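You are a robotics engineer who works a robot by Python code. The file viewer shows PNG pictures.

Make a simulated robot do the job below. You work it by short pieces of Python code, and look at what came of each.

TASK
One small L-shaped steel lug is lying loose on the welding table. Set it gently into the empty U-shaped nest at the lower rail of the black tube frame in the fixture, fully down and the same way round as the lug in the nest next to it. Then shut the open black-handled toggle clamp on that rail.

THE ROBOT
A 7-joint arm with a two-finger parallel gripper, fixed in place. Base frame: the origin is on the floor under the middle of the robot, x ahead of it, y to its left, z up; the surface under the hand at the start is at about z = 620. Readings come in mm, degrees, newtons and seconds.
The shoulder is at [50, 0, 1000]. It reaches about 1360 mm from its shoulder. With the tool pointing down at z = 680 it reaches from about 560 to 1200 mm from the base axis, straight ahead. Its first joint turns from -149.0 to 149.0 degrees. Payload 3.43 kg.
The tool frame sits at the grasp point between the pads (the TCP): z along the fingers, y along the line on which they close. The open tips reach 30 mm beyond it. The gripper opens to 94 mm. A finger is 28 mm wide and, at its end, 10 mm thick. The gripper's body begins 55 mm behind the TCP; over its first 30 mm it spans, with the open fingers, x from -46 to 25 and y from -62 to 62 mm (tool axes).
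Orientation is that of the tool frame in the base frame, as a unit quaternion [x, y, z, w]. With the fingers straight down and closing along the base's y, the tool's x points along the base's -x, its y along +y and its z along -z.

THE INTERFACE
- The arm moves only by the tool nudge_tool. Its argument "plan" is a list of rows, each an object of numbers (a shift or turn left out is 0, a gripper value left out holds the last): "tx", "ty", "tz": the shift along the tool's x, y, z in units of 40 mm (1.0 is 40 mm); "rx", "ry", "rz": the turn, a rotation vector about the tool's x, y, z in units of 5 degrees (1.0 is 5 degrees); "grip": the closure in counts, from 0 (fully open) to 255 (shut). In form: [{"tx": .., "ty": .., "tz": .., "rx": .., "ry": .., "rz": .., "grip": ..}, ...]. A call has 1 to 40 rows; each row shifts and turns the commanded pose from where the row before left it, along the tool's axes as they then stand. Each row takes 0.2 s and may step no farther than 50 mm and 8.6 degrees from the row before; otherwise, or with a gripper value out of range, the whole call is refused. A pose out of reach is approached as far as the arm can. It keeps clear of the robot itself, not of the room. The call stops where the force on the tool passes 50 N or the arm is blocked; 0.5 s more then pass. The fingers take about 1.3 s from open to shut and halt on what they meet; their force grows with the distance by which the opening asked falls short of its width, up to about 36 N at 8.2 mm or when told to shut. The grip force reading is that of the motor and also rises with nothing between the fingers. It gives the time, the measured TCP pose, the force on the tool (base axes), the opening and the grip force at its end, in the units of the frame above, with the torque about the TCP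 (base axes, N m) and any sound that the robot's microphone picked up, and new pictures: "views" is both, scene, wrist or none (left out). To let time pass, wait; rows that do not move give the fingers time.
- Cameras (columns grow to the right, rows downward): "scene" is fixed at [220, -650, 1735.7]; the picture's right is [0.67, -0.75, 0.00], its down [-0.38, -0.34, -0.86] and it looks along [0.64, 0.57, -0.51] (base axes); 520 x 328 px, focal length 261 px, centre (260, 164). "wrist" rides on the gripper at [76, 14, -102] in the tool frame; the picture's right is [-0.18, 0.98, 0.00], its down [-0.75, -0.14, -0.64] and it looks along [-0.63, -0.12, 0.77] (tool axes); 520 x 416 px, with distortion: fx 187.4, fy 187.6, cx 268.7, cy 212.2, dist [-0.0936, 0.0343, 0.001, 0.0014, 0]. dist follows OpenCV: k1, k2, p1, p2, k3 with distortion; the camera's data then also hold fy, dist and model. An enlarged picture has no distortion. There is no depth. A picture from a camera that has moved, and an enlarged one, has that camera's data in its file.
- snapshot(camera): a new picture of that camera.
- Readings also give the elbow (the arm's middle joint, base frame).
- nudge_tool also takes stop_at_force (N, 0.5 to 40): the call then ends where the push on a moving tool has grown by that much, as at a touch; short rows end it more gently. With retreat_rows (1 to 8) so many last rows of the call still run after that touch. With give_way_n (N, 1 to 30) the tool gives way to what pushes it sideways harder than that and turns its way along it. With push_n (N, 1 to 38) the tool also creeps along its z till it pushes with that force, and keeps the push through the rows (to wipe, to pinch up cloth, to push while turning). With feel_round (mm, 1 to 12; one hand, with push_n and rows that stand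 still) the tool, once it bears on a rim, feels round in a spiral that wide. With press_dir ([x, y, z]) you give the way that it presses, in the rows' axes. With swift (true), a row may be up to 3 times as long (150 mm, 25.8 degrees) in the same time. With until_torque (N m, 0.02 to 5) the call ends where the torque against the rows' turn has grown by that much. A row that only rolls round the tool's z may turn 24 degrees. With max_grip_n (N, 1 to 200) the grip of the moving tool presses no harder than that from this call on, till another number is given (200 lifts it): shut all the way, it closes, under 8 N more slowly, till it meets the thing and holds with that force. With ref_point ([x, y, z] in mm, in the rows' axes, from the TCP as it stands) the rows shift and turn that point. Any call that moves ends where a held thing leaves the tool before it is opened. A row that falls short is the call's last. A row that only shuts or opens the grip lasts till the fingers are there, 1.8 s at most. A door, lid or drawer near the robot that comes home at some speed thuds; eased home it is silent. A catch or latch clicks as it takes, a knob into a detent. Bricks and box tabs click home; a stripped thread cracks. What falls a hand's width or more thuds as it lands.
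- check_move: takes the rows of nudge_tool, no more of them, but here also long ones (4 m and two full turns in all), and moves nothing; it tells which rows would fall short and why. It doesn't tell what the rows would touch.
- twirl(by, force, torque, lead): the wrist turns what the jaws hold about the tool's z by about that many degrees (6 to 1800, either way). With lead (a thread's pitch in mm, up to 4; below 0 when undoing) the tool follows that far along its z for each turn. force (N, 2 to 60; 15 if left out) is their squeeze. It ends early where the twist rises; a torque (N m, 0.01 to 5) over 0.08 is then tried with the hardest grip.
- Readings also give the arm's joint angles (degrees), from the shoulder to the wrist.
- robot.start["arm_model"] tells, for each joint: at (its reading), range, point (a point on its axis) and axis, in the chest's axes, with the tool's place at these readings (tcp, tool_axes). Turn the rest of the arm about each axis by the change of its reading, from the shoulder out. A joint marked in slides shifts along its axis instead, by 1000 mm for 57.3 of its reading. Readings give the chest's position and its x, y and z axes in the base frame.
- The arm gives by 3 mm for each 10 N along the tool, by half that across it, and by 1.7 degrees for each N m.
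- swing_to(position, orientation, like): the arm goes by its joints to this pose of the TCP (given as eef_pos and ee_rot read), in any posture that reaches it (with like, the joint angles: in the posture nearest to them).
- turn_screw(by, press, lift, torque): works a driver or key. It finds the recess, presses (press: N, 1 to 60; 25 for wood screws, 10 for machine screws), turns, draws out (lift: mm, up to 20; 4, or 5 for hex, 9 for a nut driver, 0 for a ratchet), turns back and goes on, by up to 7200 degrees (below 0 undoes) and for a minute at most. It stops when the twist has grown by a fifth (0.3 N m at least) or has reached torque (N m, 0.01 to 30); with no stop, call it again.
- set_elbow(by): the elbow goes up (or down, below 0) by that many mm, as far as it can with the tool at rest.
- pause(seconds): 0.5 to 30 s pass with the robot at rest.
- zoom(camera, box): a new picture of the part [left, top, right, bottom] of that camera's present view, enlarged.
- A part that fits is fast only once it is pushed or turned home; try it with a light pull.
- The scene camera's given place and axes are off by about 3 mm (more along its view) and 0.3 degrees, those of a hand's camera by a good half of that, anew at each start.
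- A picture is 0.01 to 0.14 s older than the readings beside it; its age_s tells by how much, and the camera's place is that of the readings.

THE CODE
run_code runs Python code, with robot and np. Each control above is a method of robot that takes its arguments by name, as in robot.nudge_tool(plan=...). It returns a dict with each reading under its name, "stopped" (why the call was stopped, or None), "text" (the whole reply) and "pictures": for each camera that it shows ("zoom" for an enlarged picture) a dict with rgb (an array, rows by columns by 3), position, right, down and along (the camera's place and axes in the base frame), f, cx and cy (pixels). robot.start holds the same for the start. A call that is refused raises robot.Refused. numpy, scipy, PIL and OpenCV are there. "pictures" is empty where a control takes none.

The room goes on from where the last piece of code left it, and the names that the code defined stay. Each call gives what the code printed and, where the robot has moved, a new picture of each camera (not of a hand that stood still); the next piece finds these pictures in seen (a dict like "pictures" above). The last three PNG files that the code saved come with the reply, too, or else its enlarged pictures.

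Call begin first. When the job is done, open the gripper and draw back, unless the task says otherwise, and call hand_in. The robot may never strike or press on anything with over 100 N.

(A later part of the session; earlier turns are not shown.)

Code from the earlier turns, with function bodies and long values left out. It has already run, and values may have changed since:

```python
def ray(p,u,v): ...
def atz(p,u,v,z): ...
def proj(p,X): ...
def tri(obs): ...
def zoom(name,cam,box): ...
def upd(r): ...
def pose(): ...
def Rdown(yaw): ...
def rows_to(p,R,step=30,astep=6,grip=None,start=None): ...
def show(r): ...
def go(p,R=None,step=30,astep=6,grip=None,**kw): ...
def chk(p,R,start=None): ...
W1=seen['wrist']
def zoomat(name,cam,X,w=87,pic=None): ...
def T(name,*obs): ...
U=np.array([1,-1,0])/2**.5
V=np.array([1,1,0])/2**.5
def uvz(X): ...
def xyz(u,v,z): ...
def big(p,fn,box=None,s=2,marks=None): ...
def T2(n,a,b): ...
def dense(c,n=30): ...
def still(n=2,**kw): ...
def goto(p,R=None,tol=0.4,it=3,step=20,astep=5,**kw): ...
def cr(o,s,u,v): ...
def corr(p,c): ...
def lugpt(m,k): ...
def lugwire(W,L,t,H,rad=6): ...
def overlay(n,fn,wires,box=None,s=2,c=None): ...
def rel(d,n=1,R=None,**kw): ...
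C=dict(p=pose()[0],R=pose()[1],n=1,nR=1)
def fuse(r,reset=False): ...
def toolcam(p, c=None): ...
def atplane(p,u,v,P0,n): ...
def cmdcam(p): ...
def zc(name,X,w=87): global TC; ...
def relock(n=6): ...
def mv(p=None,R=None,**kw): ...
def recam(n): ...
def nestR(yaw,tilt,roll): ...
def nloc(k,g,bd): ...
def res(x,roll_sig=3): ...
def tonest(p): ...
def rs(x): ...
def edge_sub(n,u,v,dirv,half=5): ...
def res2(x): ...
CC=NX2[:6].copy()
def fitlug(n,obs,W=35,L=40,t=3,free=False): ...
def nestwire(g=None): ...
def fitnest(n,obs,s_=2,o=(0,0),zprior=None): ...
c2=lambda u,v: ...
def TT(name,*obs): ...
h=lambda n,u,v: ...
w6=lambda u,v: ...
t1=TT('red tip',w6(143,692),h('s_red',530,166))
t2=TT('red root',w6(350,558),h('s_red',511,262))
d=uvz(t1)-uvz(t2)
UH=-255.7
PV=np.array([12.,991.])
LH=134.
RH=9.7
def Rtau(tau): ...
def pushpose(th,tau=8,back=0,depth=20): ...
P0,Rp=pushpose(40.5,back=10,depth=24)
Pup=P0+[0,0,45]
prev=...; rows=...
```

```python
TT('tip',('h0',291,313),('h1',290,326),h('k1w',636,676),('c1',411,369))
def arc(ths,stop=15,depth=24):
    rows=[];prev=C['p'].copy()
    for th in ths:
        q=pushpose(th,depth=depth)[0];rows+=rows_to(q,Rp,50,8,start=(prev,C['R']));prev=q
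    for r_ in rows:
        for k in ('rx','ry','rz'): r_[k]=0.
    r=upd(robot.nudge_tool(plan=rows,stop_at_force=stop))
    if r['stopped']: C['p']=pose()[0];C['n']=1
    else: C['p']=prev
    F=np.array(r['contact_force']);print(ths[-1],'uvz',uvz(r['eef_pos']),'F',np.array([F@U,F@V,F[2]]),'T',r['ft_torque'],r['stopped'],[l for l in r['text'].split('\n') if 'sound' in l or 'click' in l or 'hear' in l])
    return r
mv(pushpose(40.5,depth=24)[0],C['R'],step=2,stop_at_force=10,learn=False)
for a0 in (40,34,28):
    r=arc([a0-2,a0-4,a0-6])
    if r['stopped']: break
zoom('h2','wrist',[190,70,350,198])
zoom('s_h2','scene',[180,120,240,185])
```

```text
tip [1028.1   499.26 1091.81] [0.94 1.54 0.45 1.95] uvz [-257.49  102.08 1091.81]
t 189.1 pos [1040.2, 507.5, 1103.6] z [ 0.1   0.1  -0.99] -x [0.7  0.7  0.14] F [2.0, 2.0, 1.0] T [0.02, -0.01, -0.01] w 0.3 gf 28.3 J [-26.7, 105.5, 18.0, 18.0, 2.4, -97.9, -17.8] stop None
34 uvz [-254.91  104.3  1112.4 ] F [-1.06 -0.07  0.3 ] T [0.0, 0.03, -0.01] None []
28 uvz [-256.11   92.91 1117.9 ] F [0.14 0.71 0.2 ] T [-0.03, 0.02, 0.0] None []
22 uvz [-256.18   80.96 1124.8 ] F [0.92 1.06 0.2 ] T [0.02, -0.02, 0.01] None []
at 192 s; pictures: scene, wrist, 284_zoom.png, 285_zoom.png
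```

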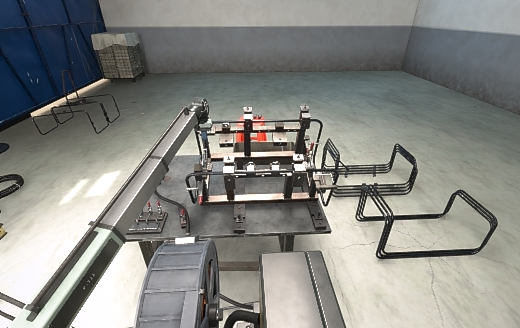

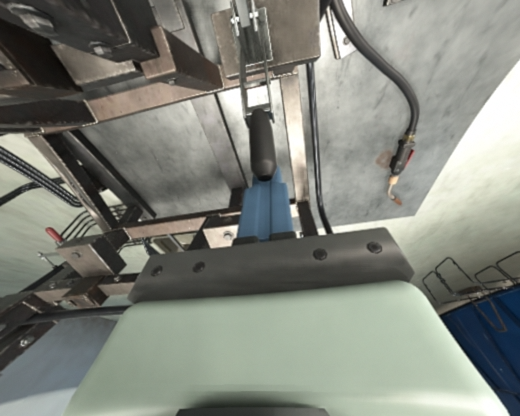

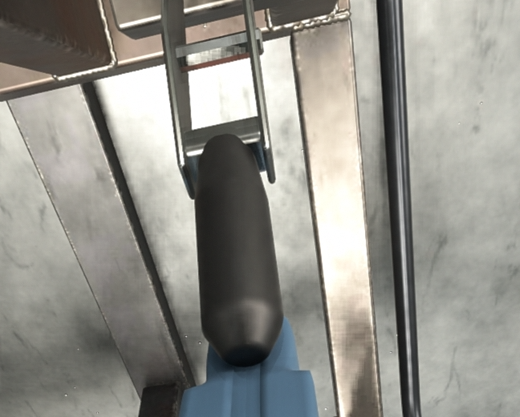

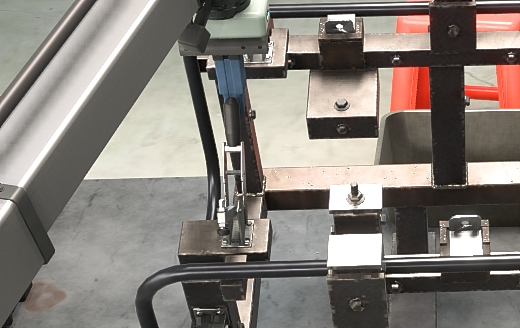

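```python
for a0 in (22,16,10,4,-2):
    r=arc([a0-2,a0-4,a0-6])
    if r['stopped']: break
zoom('h3','wrist',[170,0,370,200])
zoom('s_h3','scene',[180,120,240,185])
```

```text
16 uvz [-257.67   66.75 1129.7 ] F [-0.85  0.    0.4 ] T [0.0, 0.01, 0.02] None []
10 uvz [-255.76   55.65 1131.7 ] F [ 0.28  0.   -0.1 ] T [-0.01, -0.02, -0.02] None []
4 uvz [-255.34   42.92 1133.3 ] F [-0.71 -0.14  0.2 ] T [0.04, 0.02, 0.01] None []
-2 uvz [-254.35   29.34 1134.3 ] F [1.56 1.13 0.6 ] T [-0.01, -0.01, 0.01] None []
-8 uvz [-254.84   16.26 1132.  ] F [ 0.57 -0.71 -0.7 ] T [0.01, -0.01, 0.02] None []
at 197 s; pictures: scene, wrist, 292_zoom.png, 293_zoom.png
```

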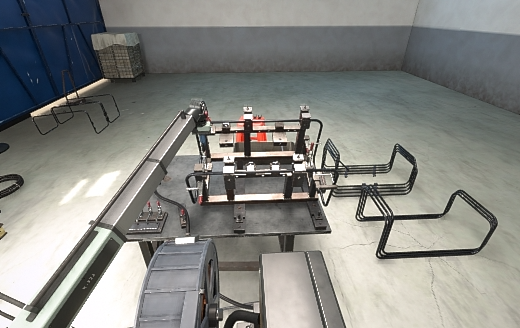

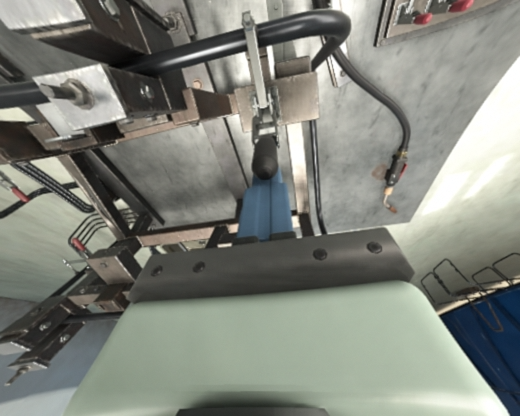

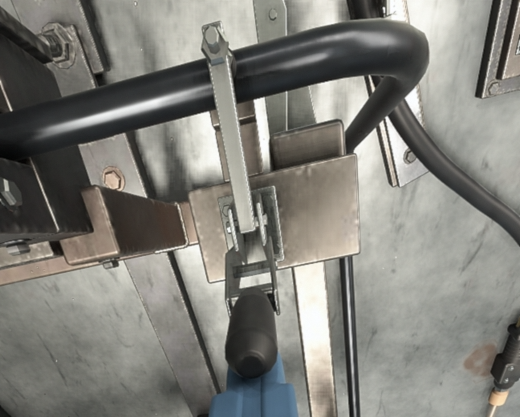

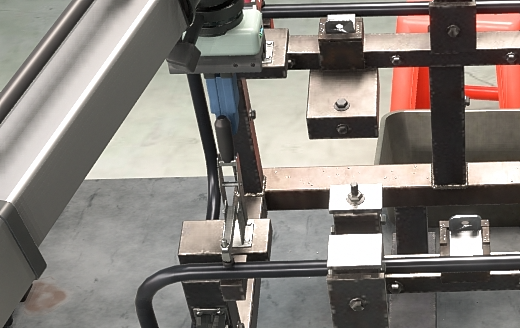

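```python
th=-8
log=[]
while th>-22:
    th-=1
    r=arc([th],stop=25)
    if r['stopped']: break
    r=upd(robot.pause(seconds=0.5));F=np.array(r['contact_force']);log.append((th,F@V,F[2]))
    print('   mean F',np.array([F@U,F@V,F[2]]),[l for l in r['text'].split('\n') if 'sound' in l or 'click' in l])
    if np.linalg.norm(F)>18: break
print(r['text'])
zoom('h4','wrist',[170,0,370,200])
zoom('s_h4','scene',[185,135,235,185])
```

```text
-9 uvz [-255.62   15.34 1132.5 ] F [ 0.42 -0.28  0.3 ] T [0.01, 0.01, 0.02] None []
   mean F [ 0.42 -0.28 -0.7 ] []
-10 uvz [-256.61   13.08 1132.1 ] F [-0.21  0.21  0.5 ] T [0.0, 0.0, 0.04] None []
   mean F [-0.49 -0.49 -0.2 ] []
-11 uvz [-254.77    9.55 1132.1 ] F [0.14 0.   0.1 ] T [0.0, -0.05, 0.01] None []
   mean F [ 0.21 -0.49 -0.4 ] []
-12 uvz [-255.19   10.11 1132.4 ] F [-0.42 -0.57 -0.2 ] T [0.01, -0.01, -0.03] None []
   mean F [-0.14 -0.57  0.5 ] []
-13 uvz [-255.19    7.14 1132.4 ] F [-0.71 -0.14  0.  ] T [-0.01, -0.01, -0.01] None []
   mean F [-0.    0.85 -0.6 ] []
-14 uvz [-254.77    5.02 1131.3 ] F [ 0.14 -0.14  0.2 ] T [0.02, -0.01, 0.02] None []
   mean F [-0.78  0.21  0.  ] []
-15 uvz [-253.85    3.82 1131.1 ] F [0.28 0.85 0.  ] T [0.01, 0.01, 0.02] None []
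   mean F [ 0.07 -0.64  0.3 ] []
-16 uvz [-254.28    1.41 1131.3 ] F [ 0.64 -0.49  0.3 ] T [0.03, 0.03, 0.0] None []
   mean F [ 0.99  0.14 -0.8 ] []
-17 uvz [-254.84   -1.56 1130.9 ] F [-0.64  0.35  0.4 ] T [-0.03, 0.05, 0.01] None []
   mean F [-0.21  0.07 -0.4 ] []
-18 uvz [-255.12   -3.11 1130.4 ] F [ 0.   -0.85  0.6 ] T [-0.01, -0.02, 0.0] None []
   mean F [-0.71 -0.28  0.3 ] []
-19 uvz [-255.12   -4.53 1130.  ] F [0.14 0.57 0.1 ] T [0.02, 0.02, 0.04] None ['heard: click']
   mean F [ 0.07 -0.07  0.  ] []
-20 uvz [-255.05   -4.74 1130.2 ] F [1.13 5.37 2.8 ] T [0.09, -0.08, 0.02] None []
   mean F [0.14 4.24 2.  ] []
-21 uvz [-255.12   -4.95 1130.2 ] F [ 0.35 10.39  2.7 ] T [0.21, -0.23, -0.03] None []
   mean F [1.48 8.56 2.2 ] []
-22 uvz [-255.12   -5.23 1130.2 ] F [-1.2  14.35  4.3 ] T [0.28, -0.27, -0.02] None []
   mean F [ 0.35 13.93  4.9 ] []
time: 212.7
eef_pos: [954.8, 422.0, 1130.1]
ee_rot: [-0.382, 0.921, 0.029, 0.071]
contact_force: [10.1, 9.6, 4.9]
mean force: [9.27, 10.31, 3.95]
ft_torque: [0.32, -0.26, -0.04]
gripper_width: 0.3
gripper_force: 27.6
joint angles: [-24.4, 108.7, 15.0, 15.0, 3.1, -100.3, -19.8]
elbow: [847.2, 362.9, 1293.5]
chest position: [0.6, -0.7, 1000.9]
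chest axes: [[1.0, 0.0, -0.0002], [0.0, 1.0, -0.0003], [0.0002, 0.0003, 1.0]]
at 213 s; pictures: scene, wrist, 323_zoom.png, 324_zoom.png
```

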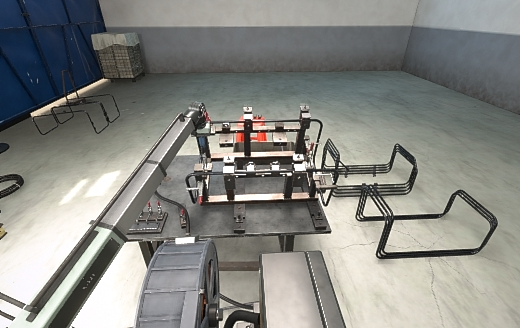

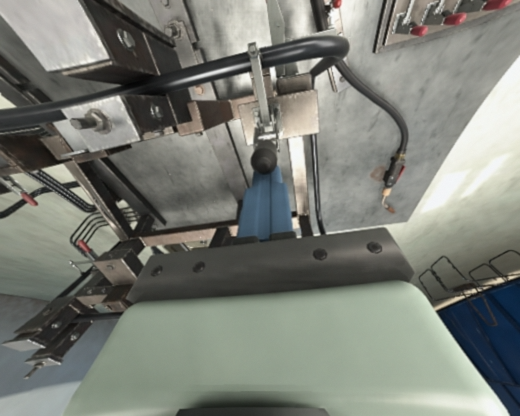

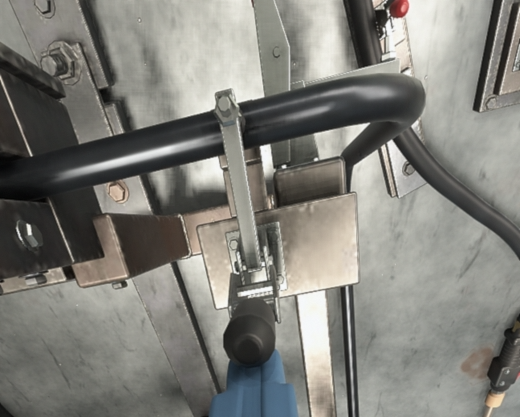

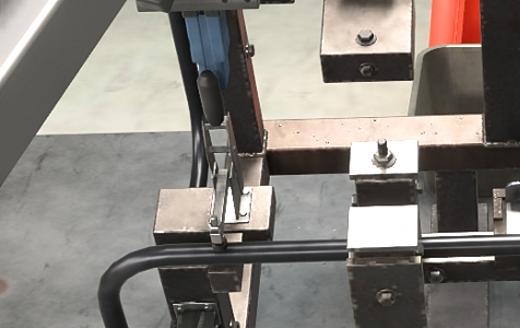

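```python
mv(d=V*12,step=3,learn=False)
mv(d=V*22,step=6)
mv(d=[0,0,45],step=10)
mv(xyz(-150,20,1168),Rdown(50),step=15,astep=3)
r=upd(robot.pause(seconds=3))
zc('z1',xyz(-255,-20,1050),220)
zoom('s_z1','scene',[185,135,235,185])
big('z1','a.png',None,2);big('s_z1','b.png',None,2)
```

```text
t 214.0 pos [958.2, 426.4, 1129.3] z [ 0.1   0.1  -0.99] -x [0.7  0.7  0.14] F [0.6, -0.5, 0.5] T [-0.01, 0.01, -0.04] w 0.3 gf 28.3 J [-24.7, 108.5, 15.2, 15.2, 2.7, -101.1, -19.6] stop None
t 215.3 pos [973.2, 444.6, 1128.1] z [ 0.1   0.1  -0.99] -x [0.7  0.7  0.14] F [0.1, -0.3, -0.2] T [-0.01, 0.01, 0.02] w 0.3 gf 28.1 J [-25.1, 108.1, 15.8, 15.8, 2.6, -100.6, -19.2] stop None
t 216.9 pos [974.9, 442.9, 1173.8] z [ 0.1   0.1  -0.99] -x [0.7  0.7  0.14] F [0.8, 0.1, 0.2] T [0.02, 0.01, 0.02] w 0.3 gf 27.3 J [-25.1, 110.4, 16.2, 16.2, 2.7, -102.9, -19.1] stop None
t 219.0 pos [1046.1, 365.0, 1167.5] z [-0.  0. -1.] -x [0.64 0.77 0.  ] F [-0.6, -0.1, -0.2] T [0.0, -0.01, 0.0] w 0.3 gf 28.0 J [-20.1, 109.1, 17.9, 17.9, 0.0, -109.0, -30.0] stop None
at 222 s; pictures: scene, wrist, a.png, b.png
```

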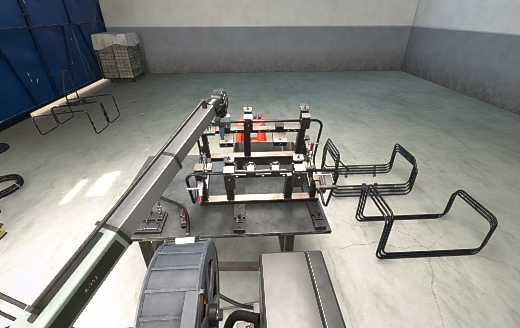

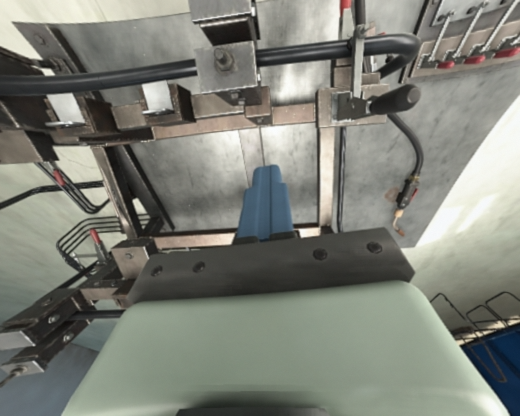

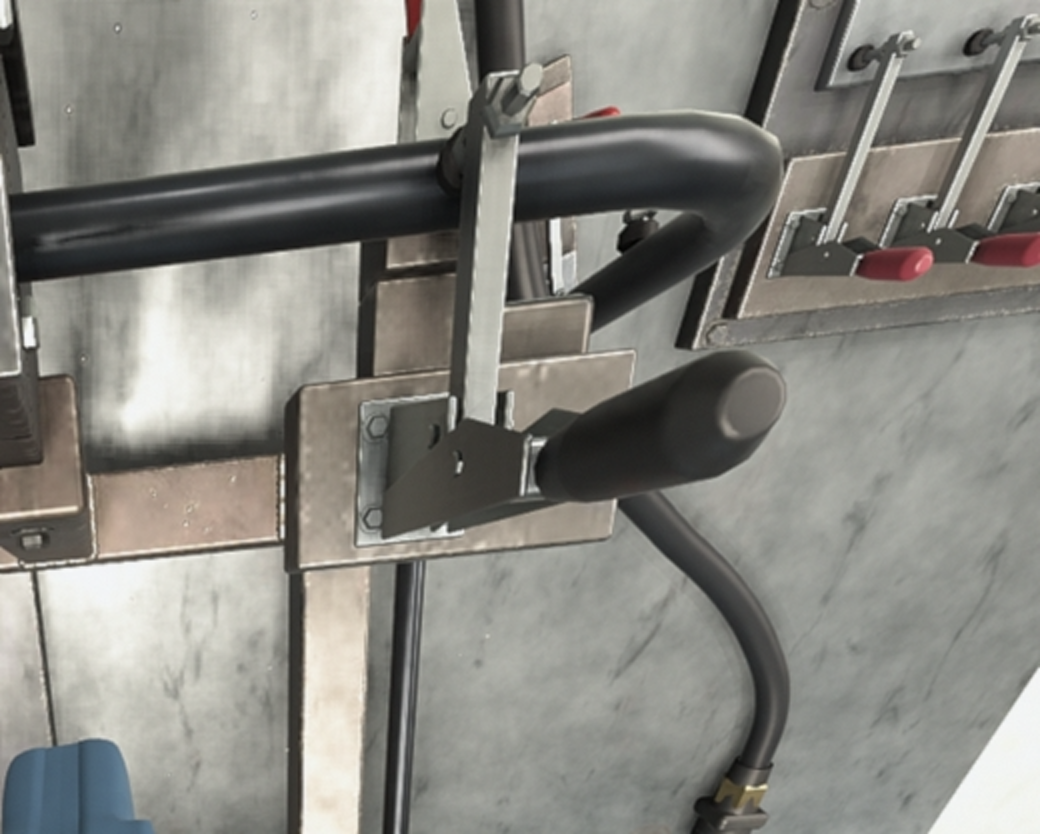

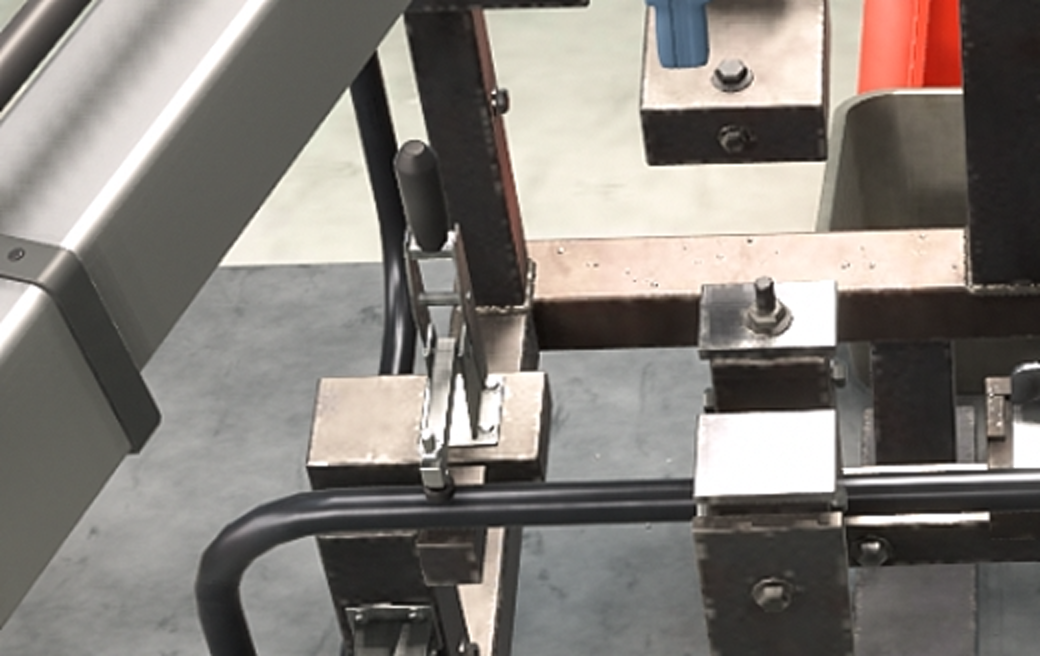

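```python
t=uvz(TT('tip',h('z1',752,400),h('s_z1',414,148)));print('handle angle',np.degrees(np.arctan2(t[1]-PV[0],t[2]-PV[1])))
mv(xyz(60,-35,1150),Rdown(52),step=20)
zc('z2',xyz(68,-30,985),190)
mv([980,90,1145],Rdown(20),step=20,grip=0)
r=upd(robot.pause(seconds=2));show(r)
zoom('s_z2','scene',[236,152,286,184])
zoom('s_z3','scene',[170,95,345,245])
big('z2','a.png',None,2);big('s_z2','b.png',None,2);big('s_z3','c.png',None,2)
```

```text
tip [ 934.21  404.75 1115.98] [2.75 2.75] uvz [-257.06  -31.15 1115.98]
handle angle -19.045669746141385
t 224.9 pos [1154.7, 177.7, 1149.9] z [-0.  0. -1.] -x [0.62 0.78 0.  ] F [-0.7, 0.4, -0.8] T [-0.01, 0.0, 0.02] w 0.3 gf 27.7 J [-9.2, 107.4, 19.3, 19.3, 0.2, -107.4, -42.4] stop None
t 227.3 pos [980.5, 88.8, 1146.3] z [ 0.  0. -1.] -x [0.94 0.34 0.  ] F [0.4, 0.0, 0.2] T [0.02, -0.02, -0.01] w 93.4 gf 0.0 J [-5.5, 110.3, 14.2, 14.2, 0.0, -110.1, -14.5] stop None
t 229.3 pos [980.7, 89.1, 1146.3] z [ 0.  0. -1.] -x [0.94 0.34 0.  ] F [-0.6, 0.0, -0.1] T [0.01, -0.02, -0.01] w 93.4 gf 0.0 J [-5.5, 110.3, 14.2, 14.2, 0.0, -110.1, -14.5] stop None
at 229 s; pictures: scene, wrist, a.png, b.png, c.png
```

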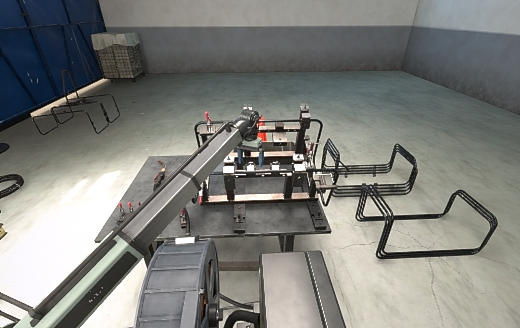

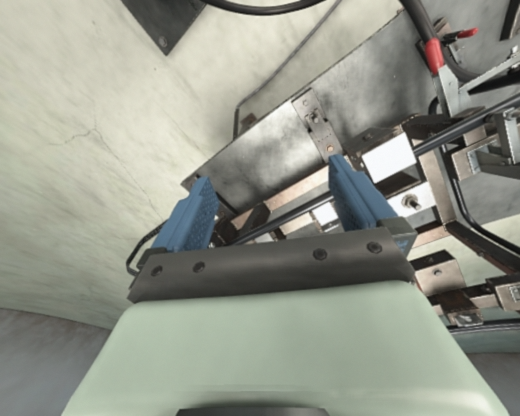

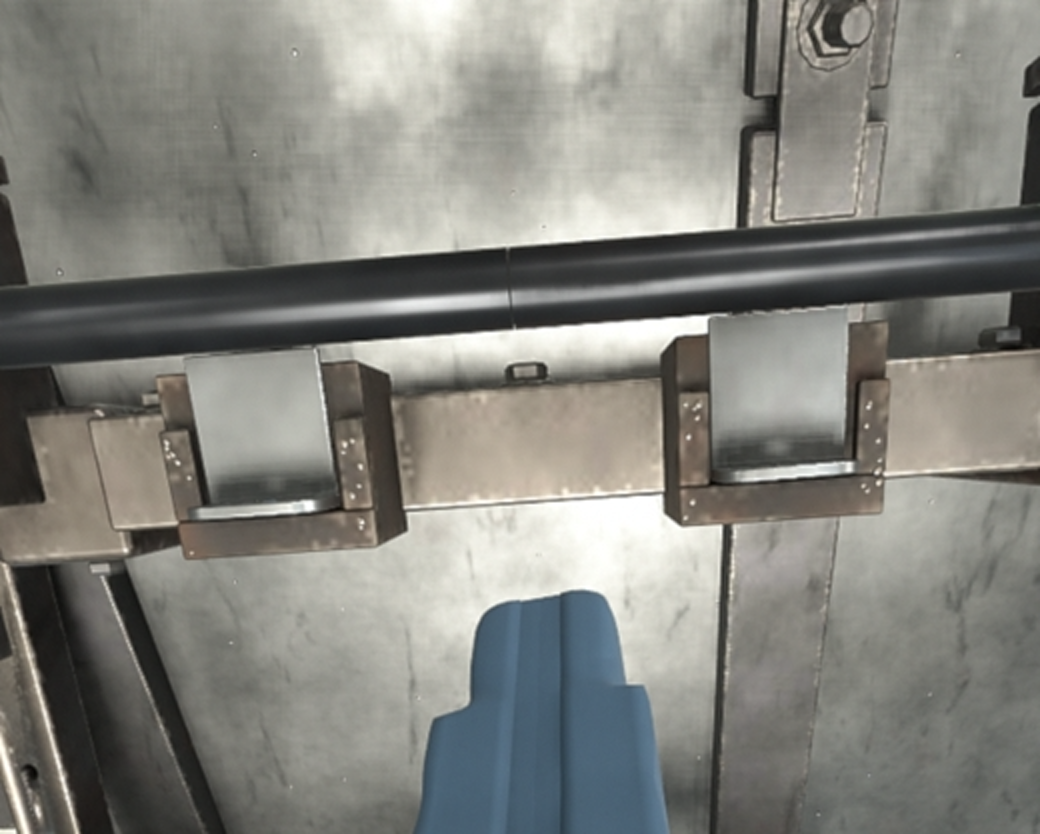

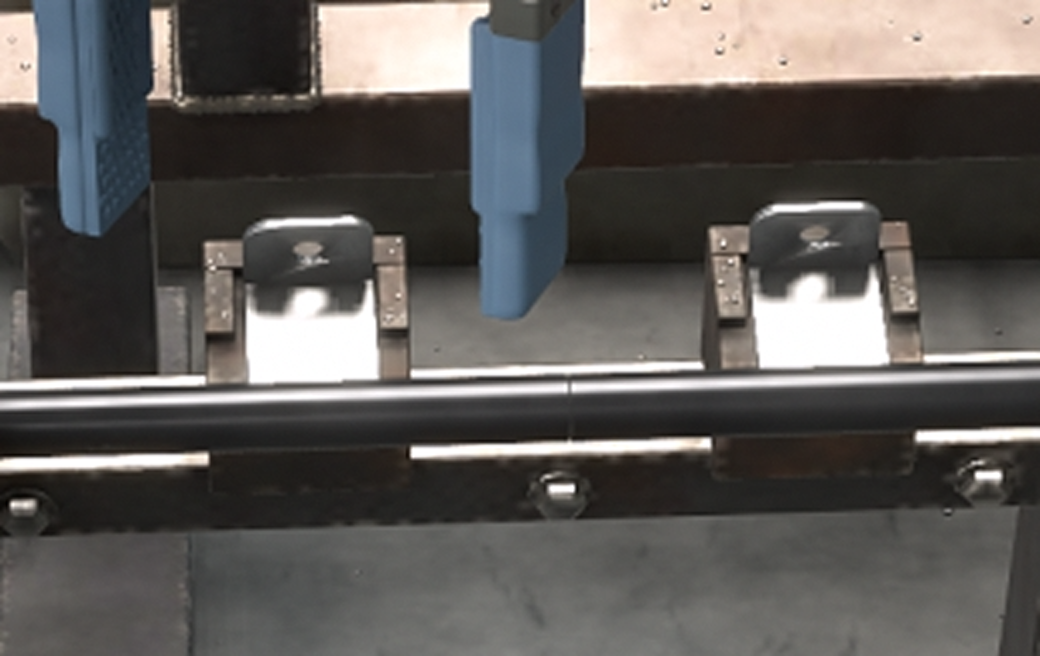

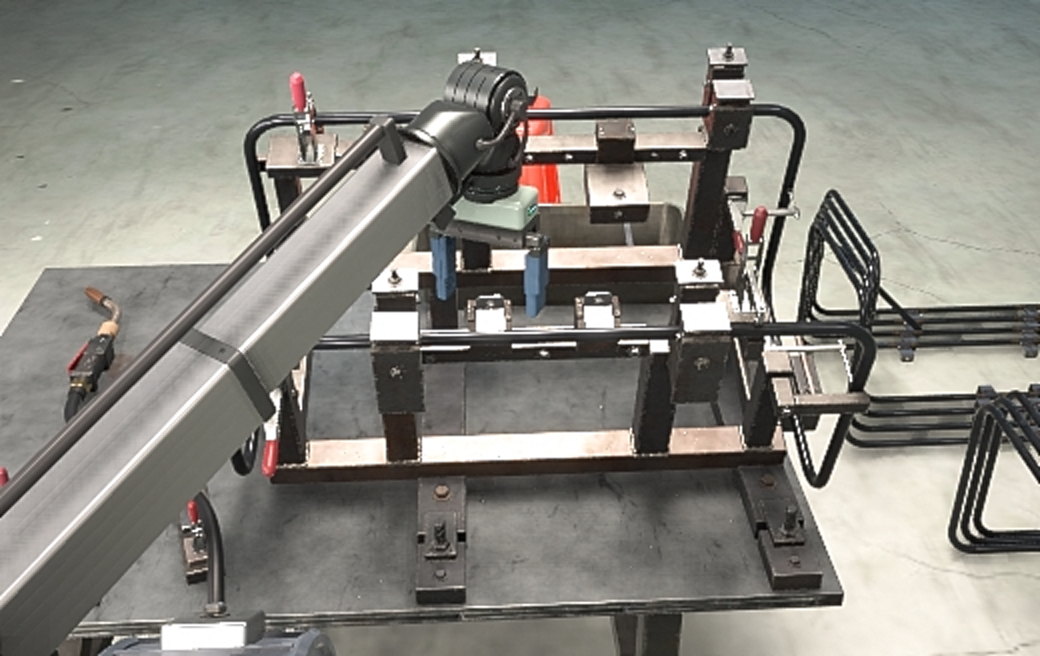

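Request:
hand_in()

```text
Handed in.
```

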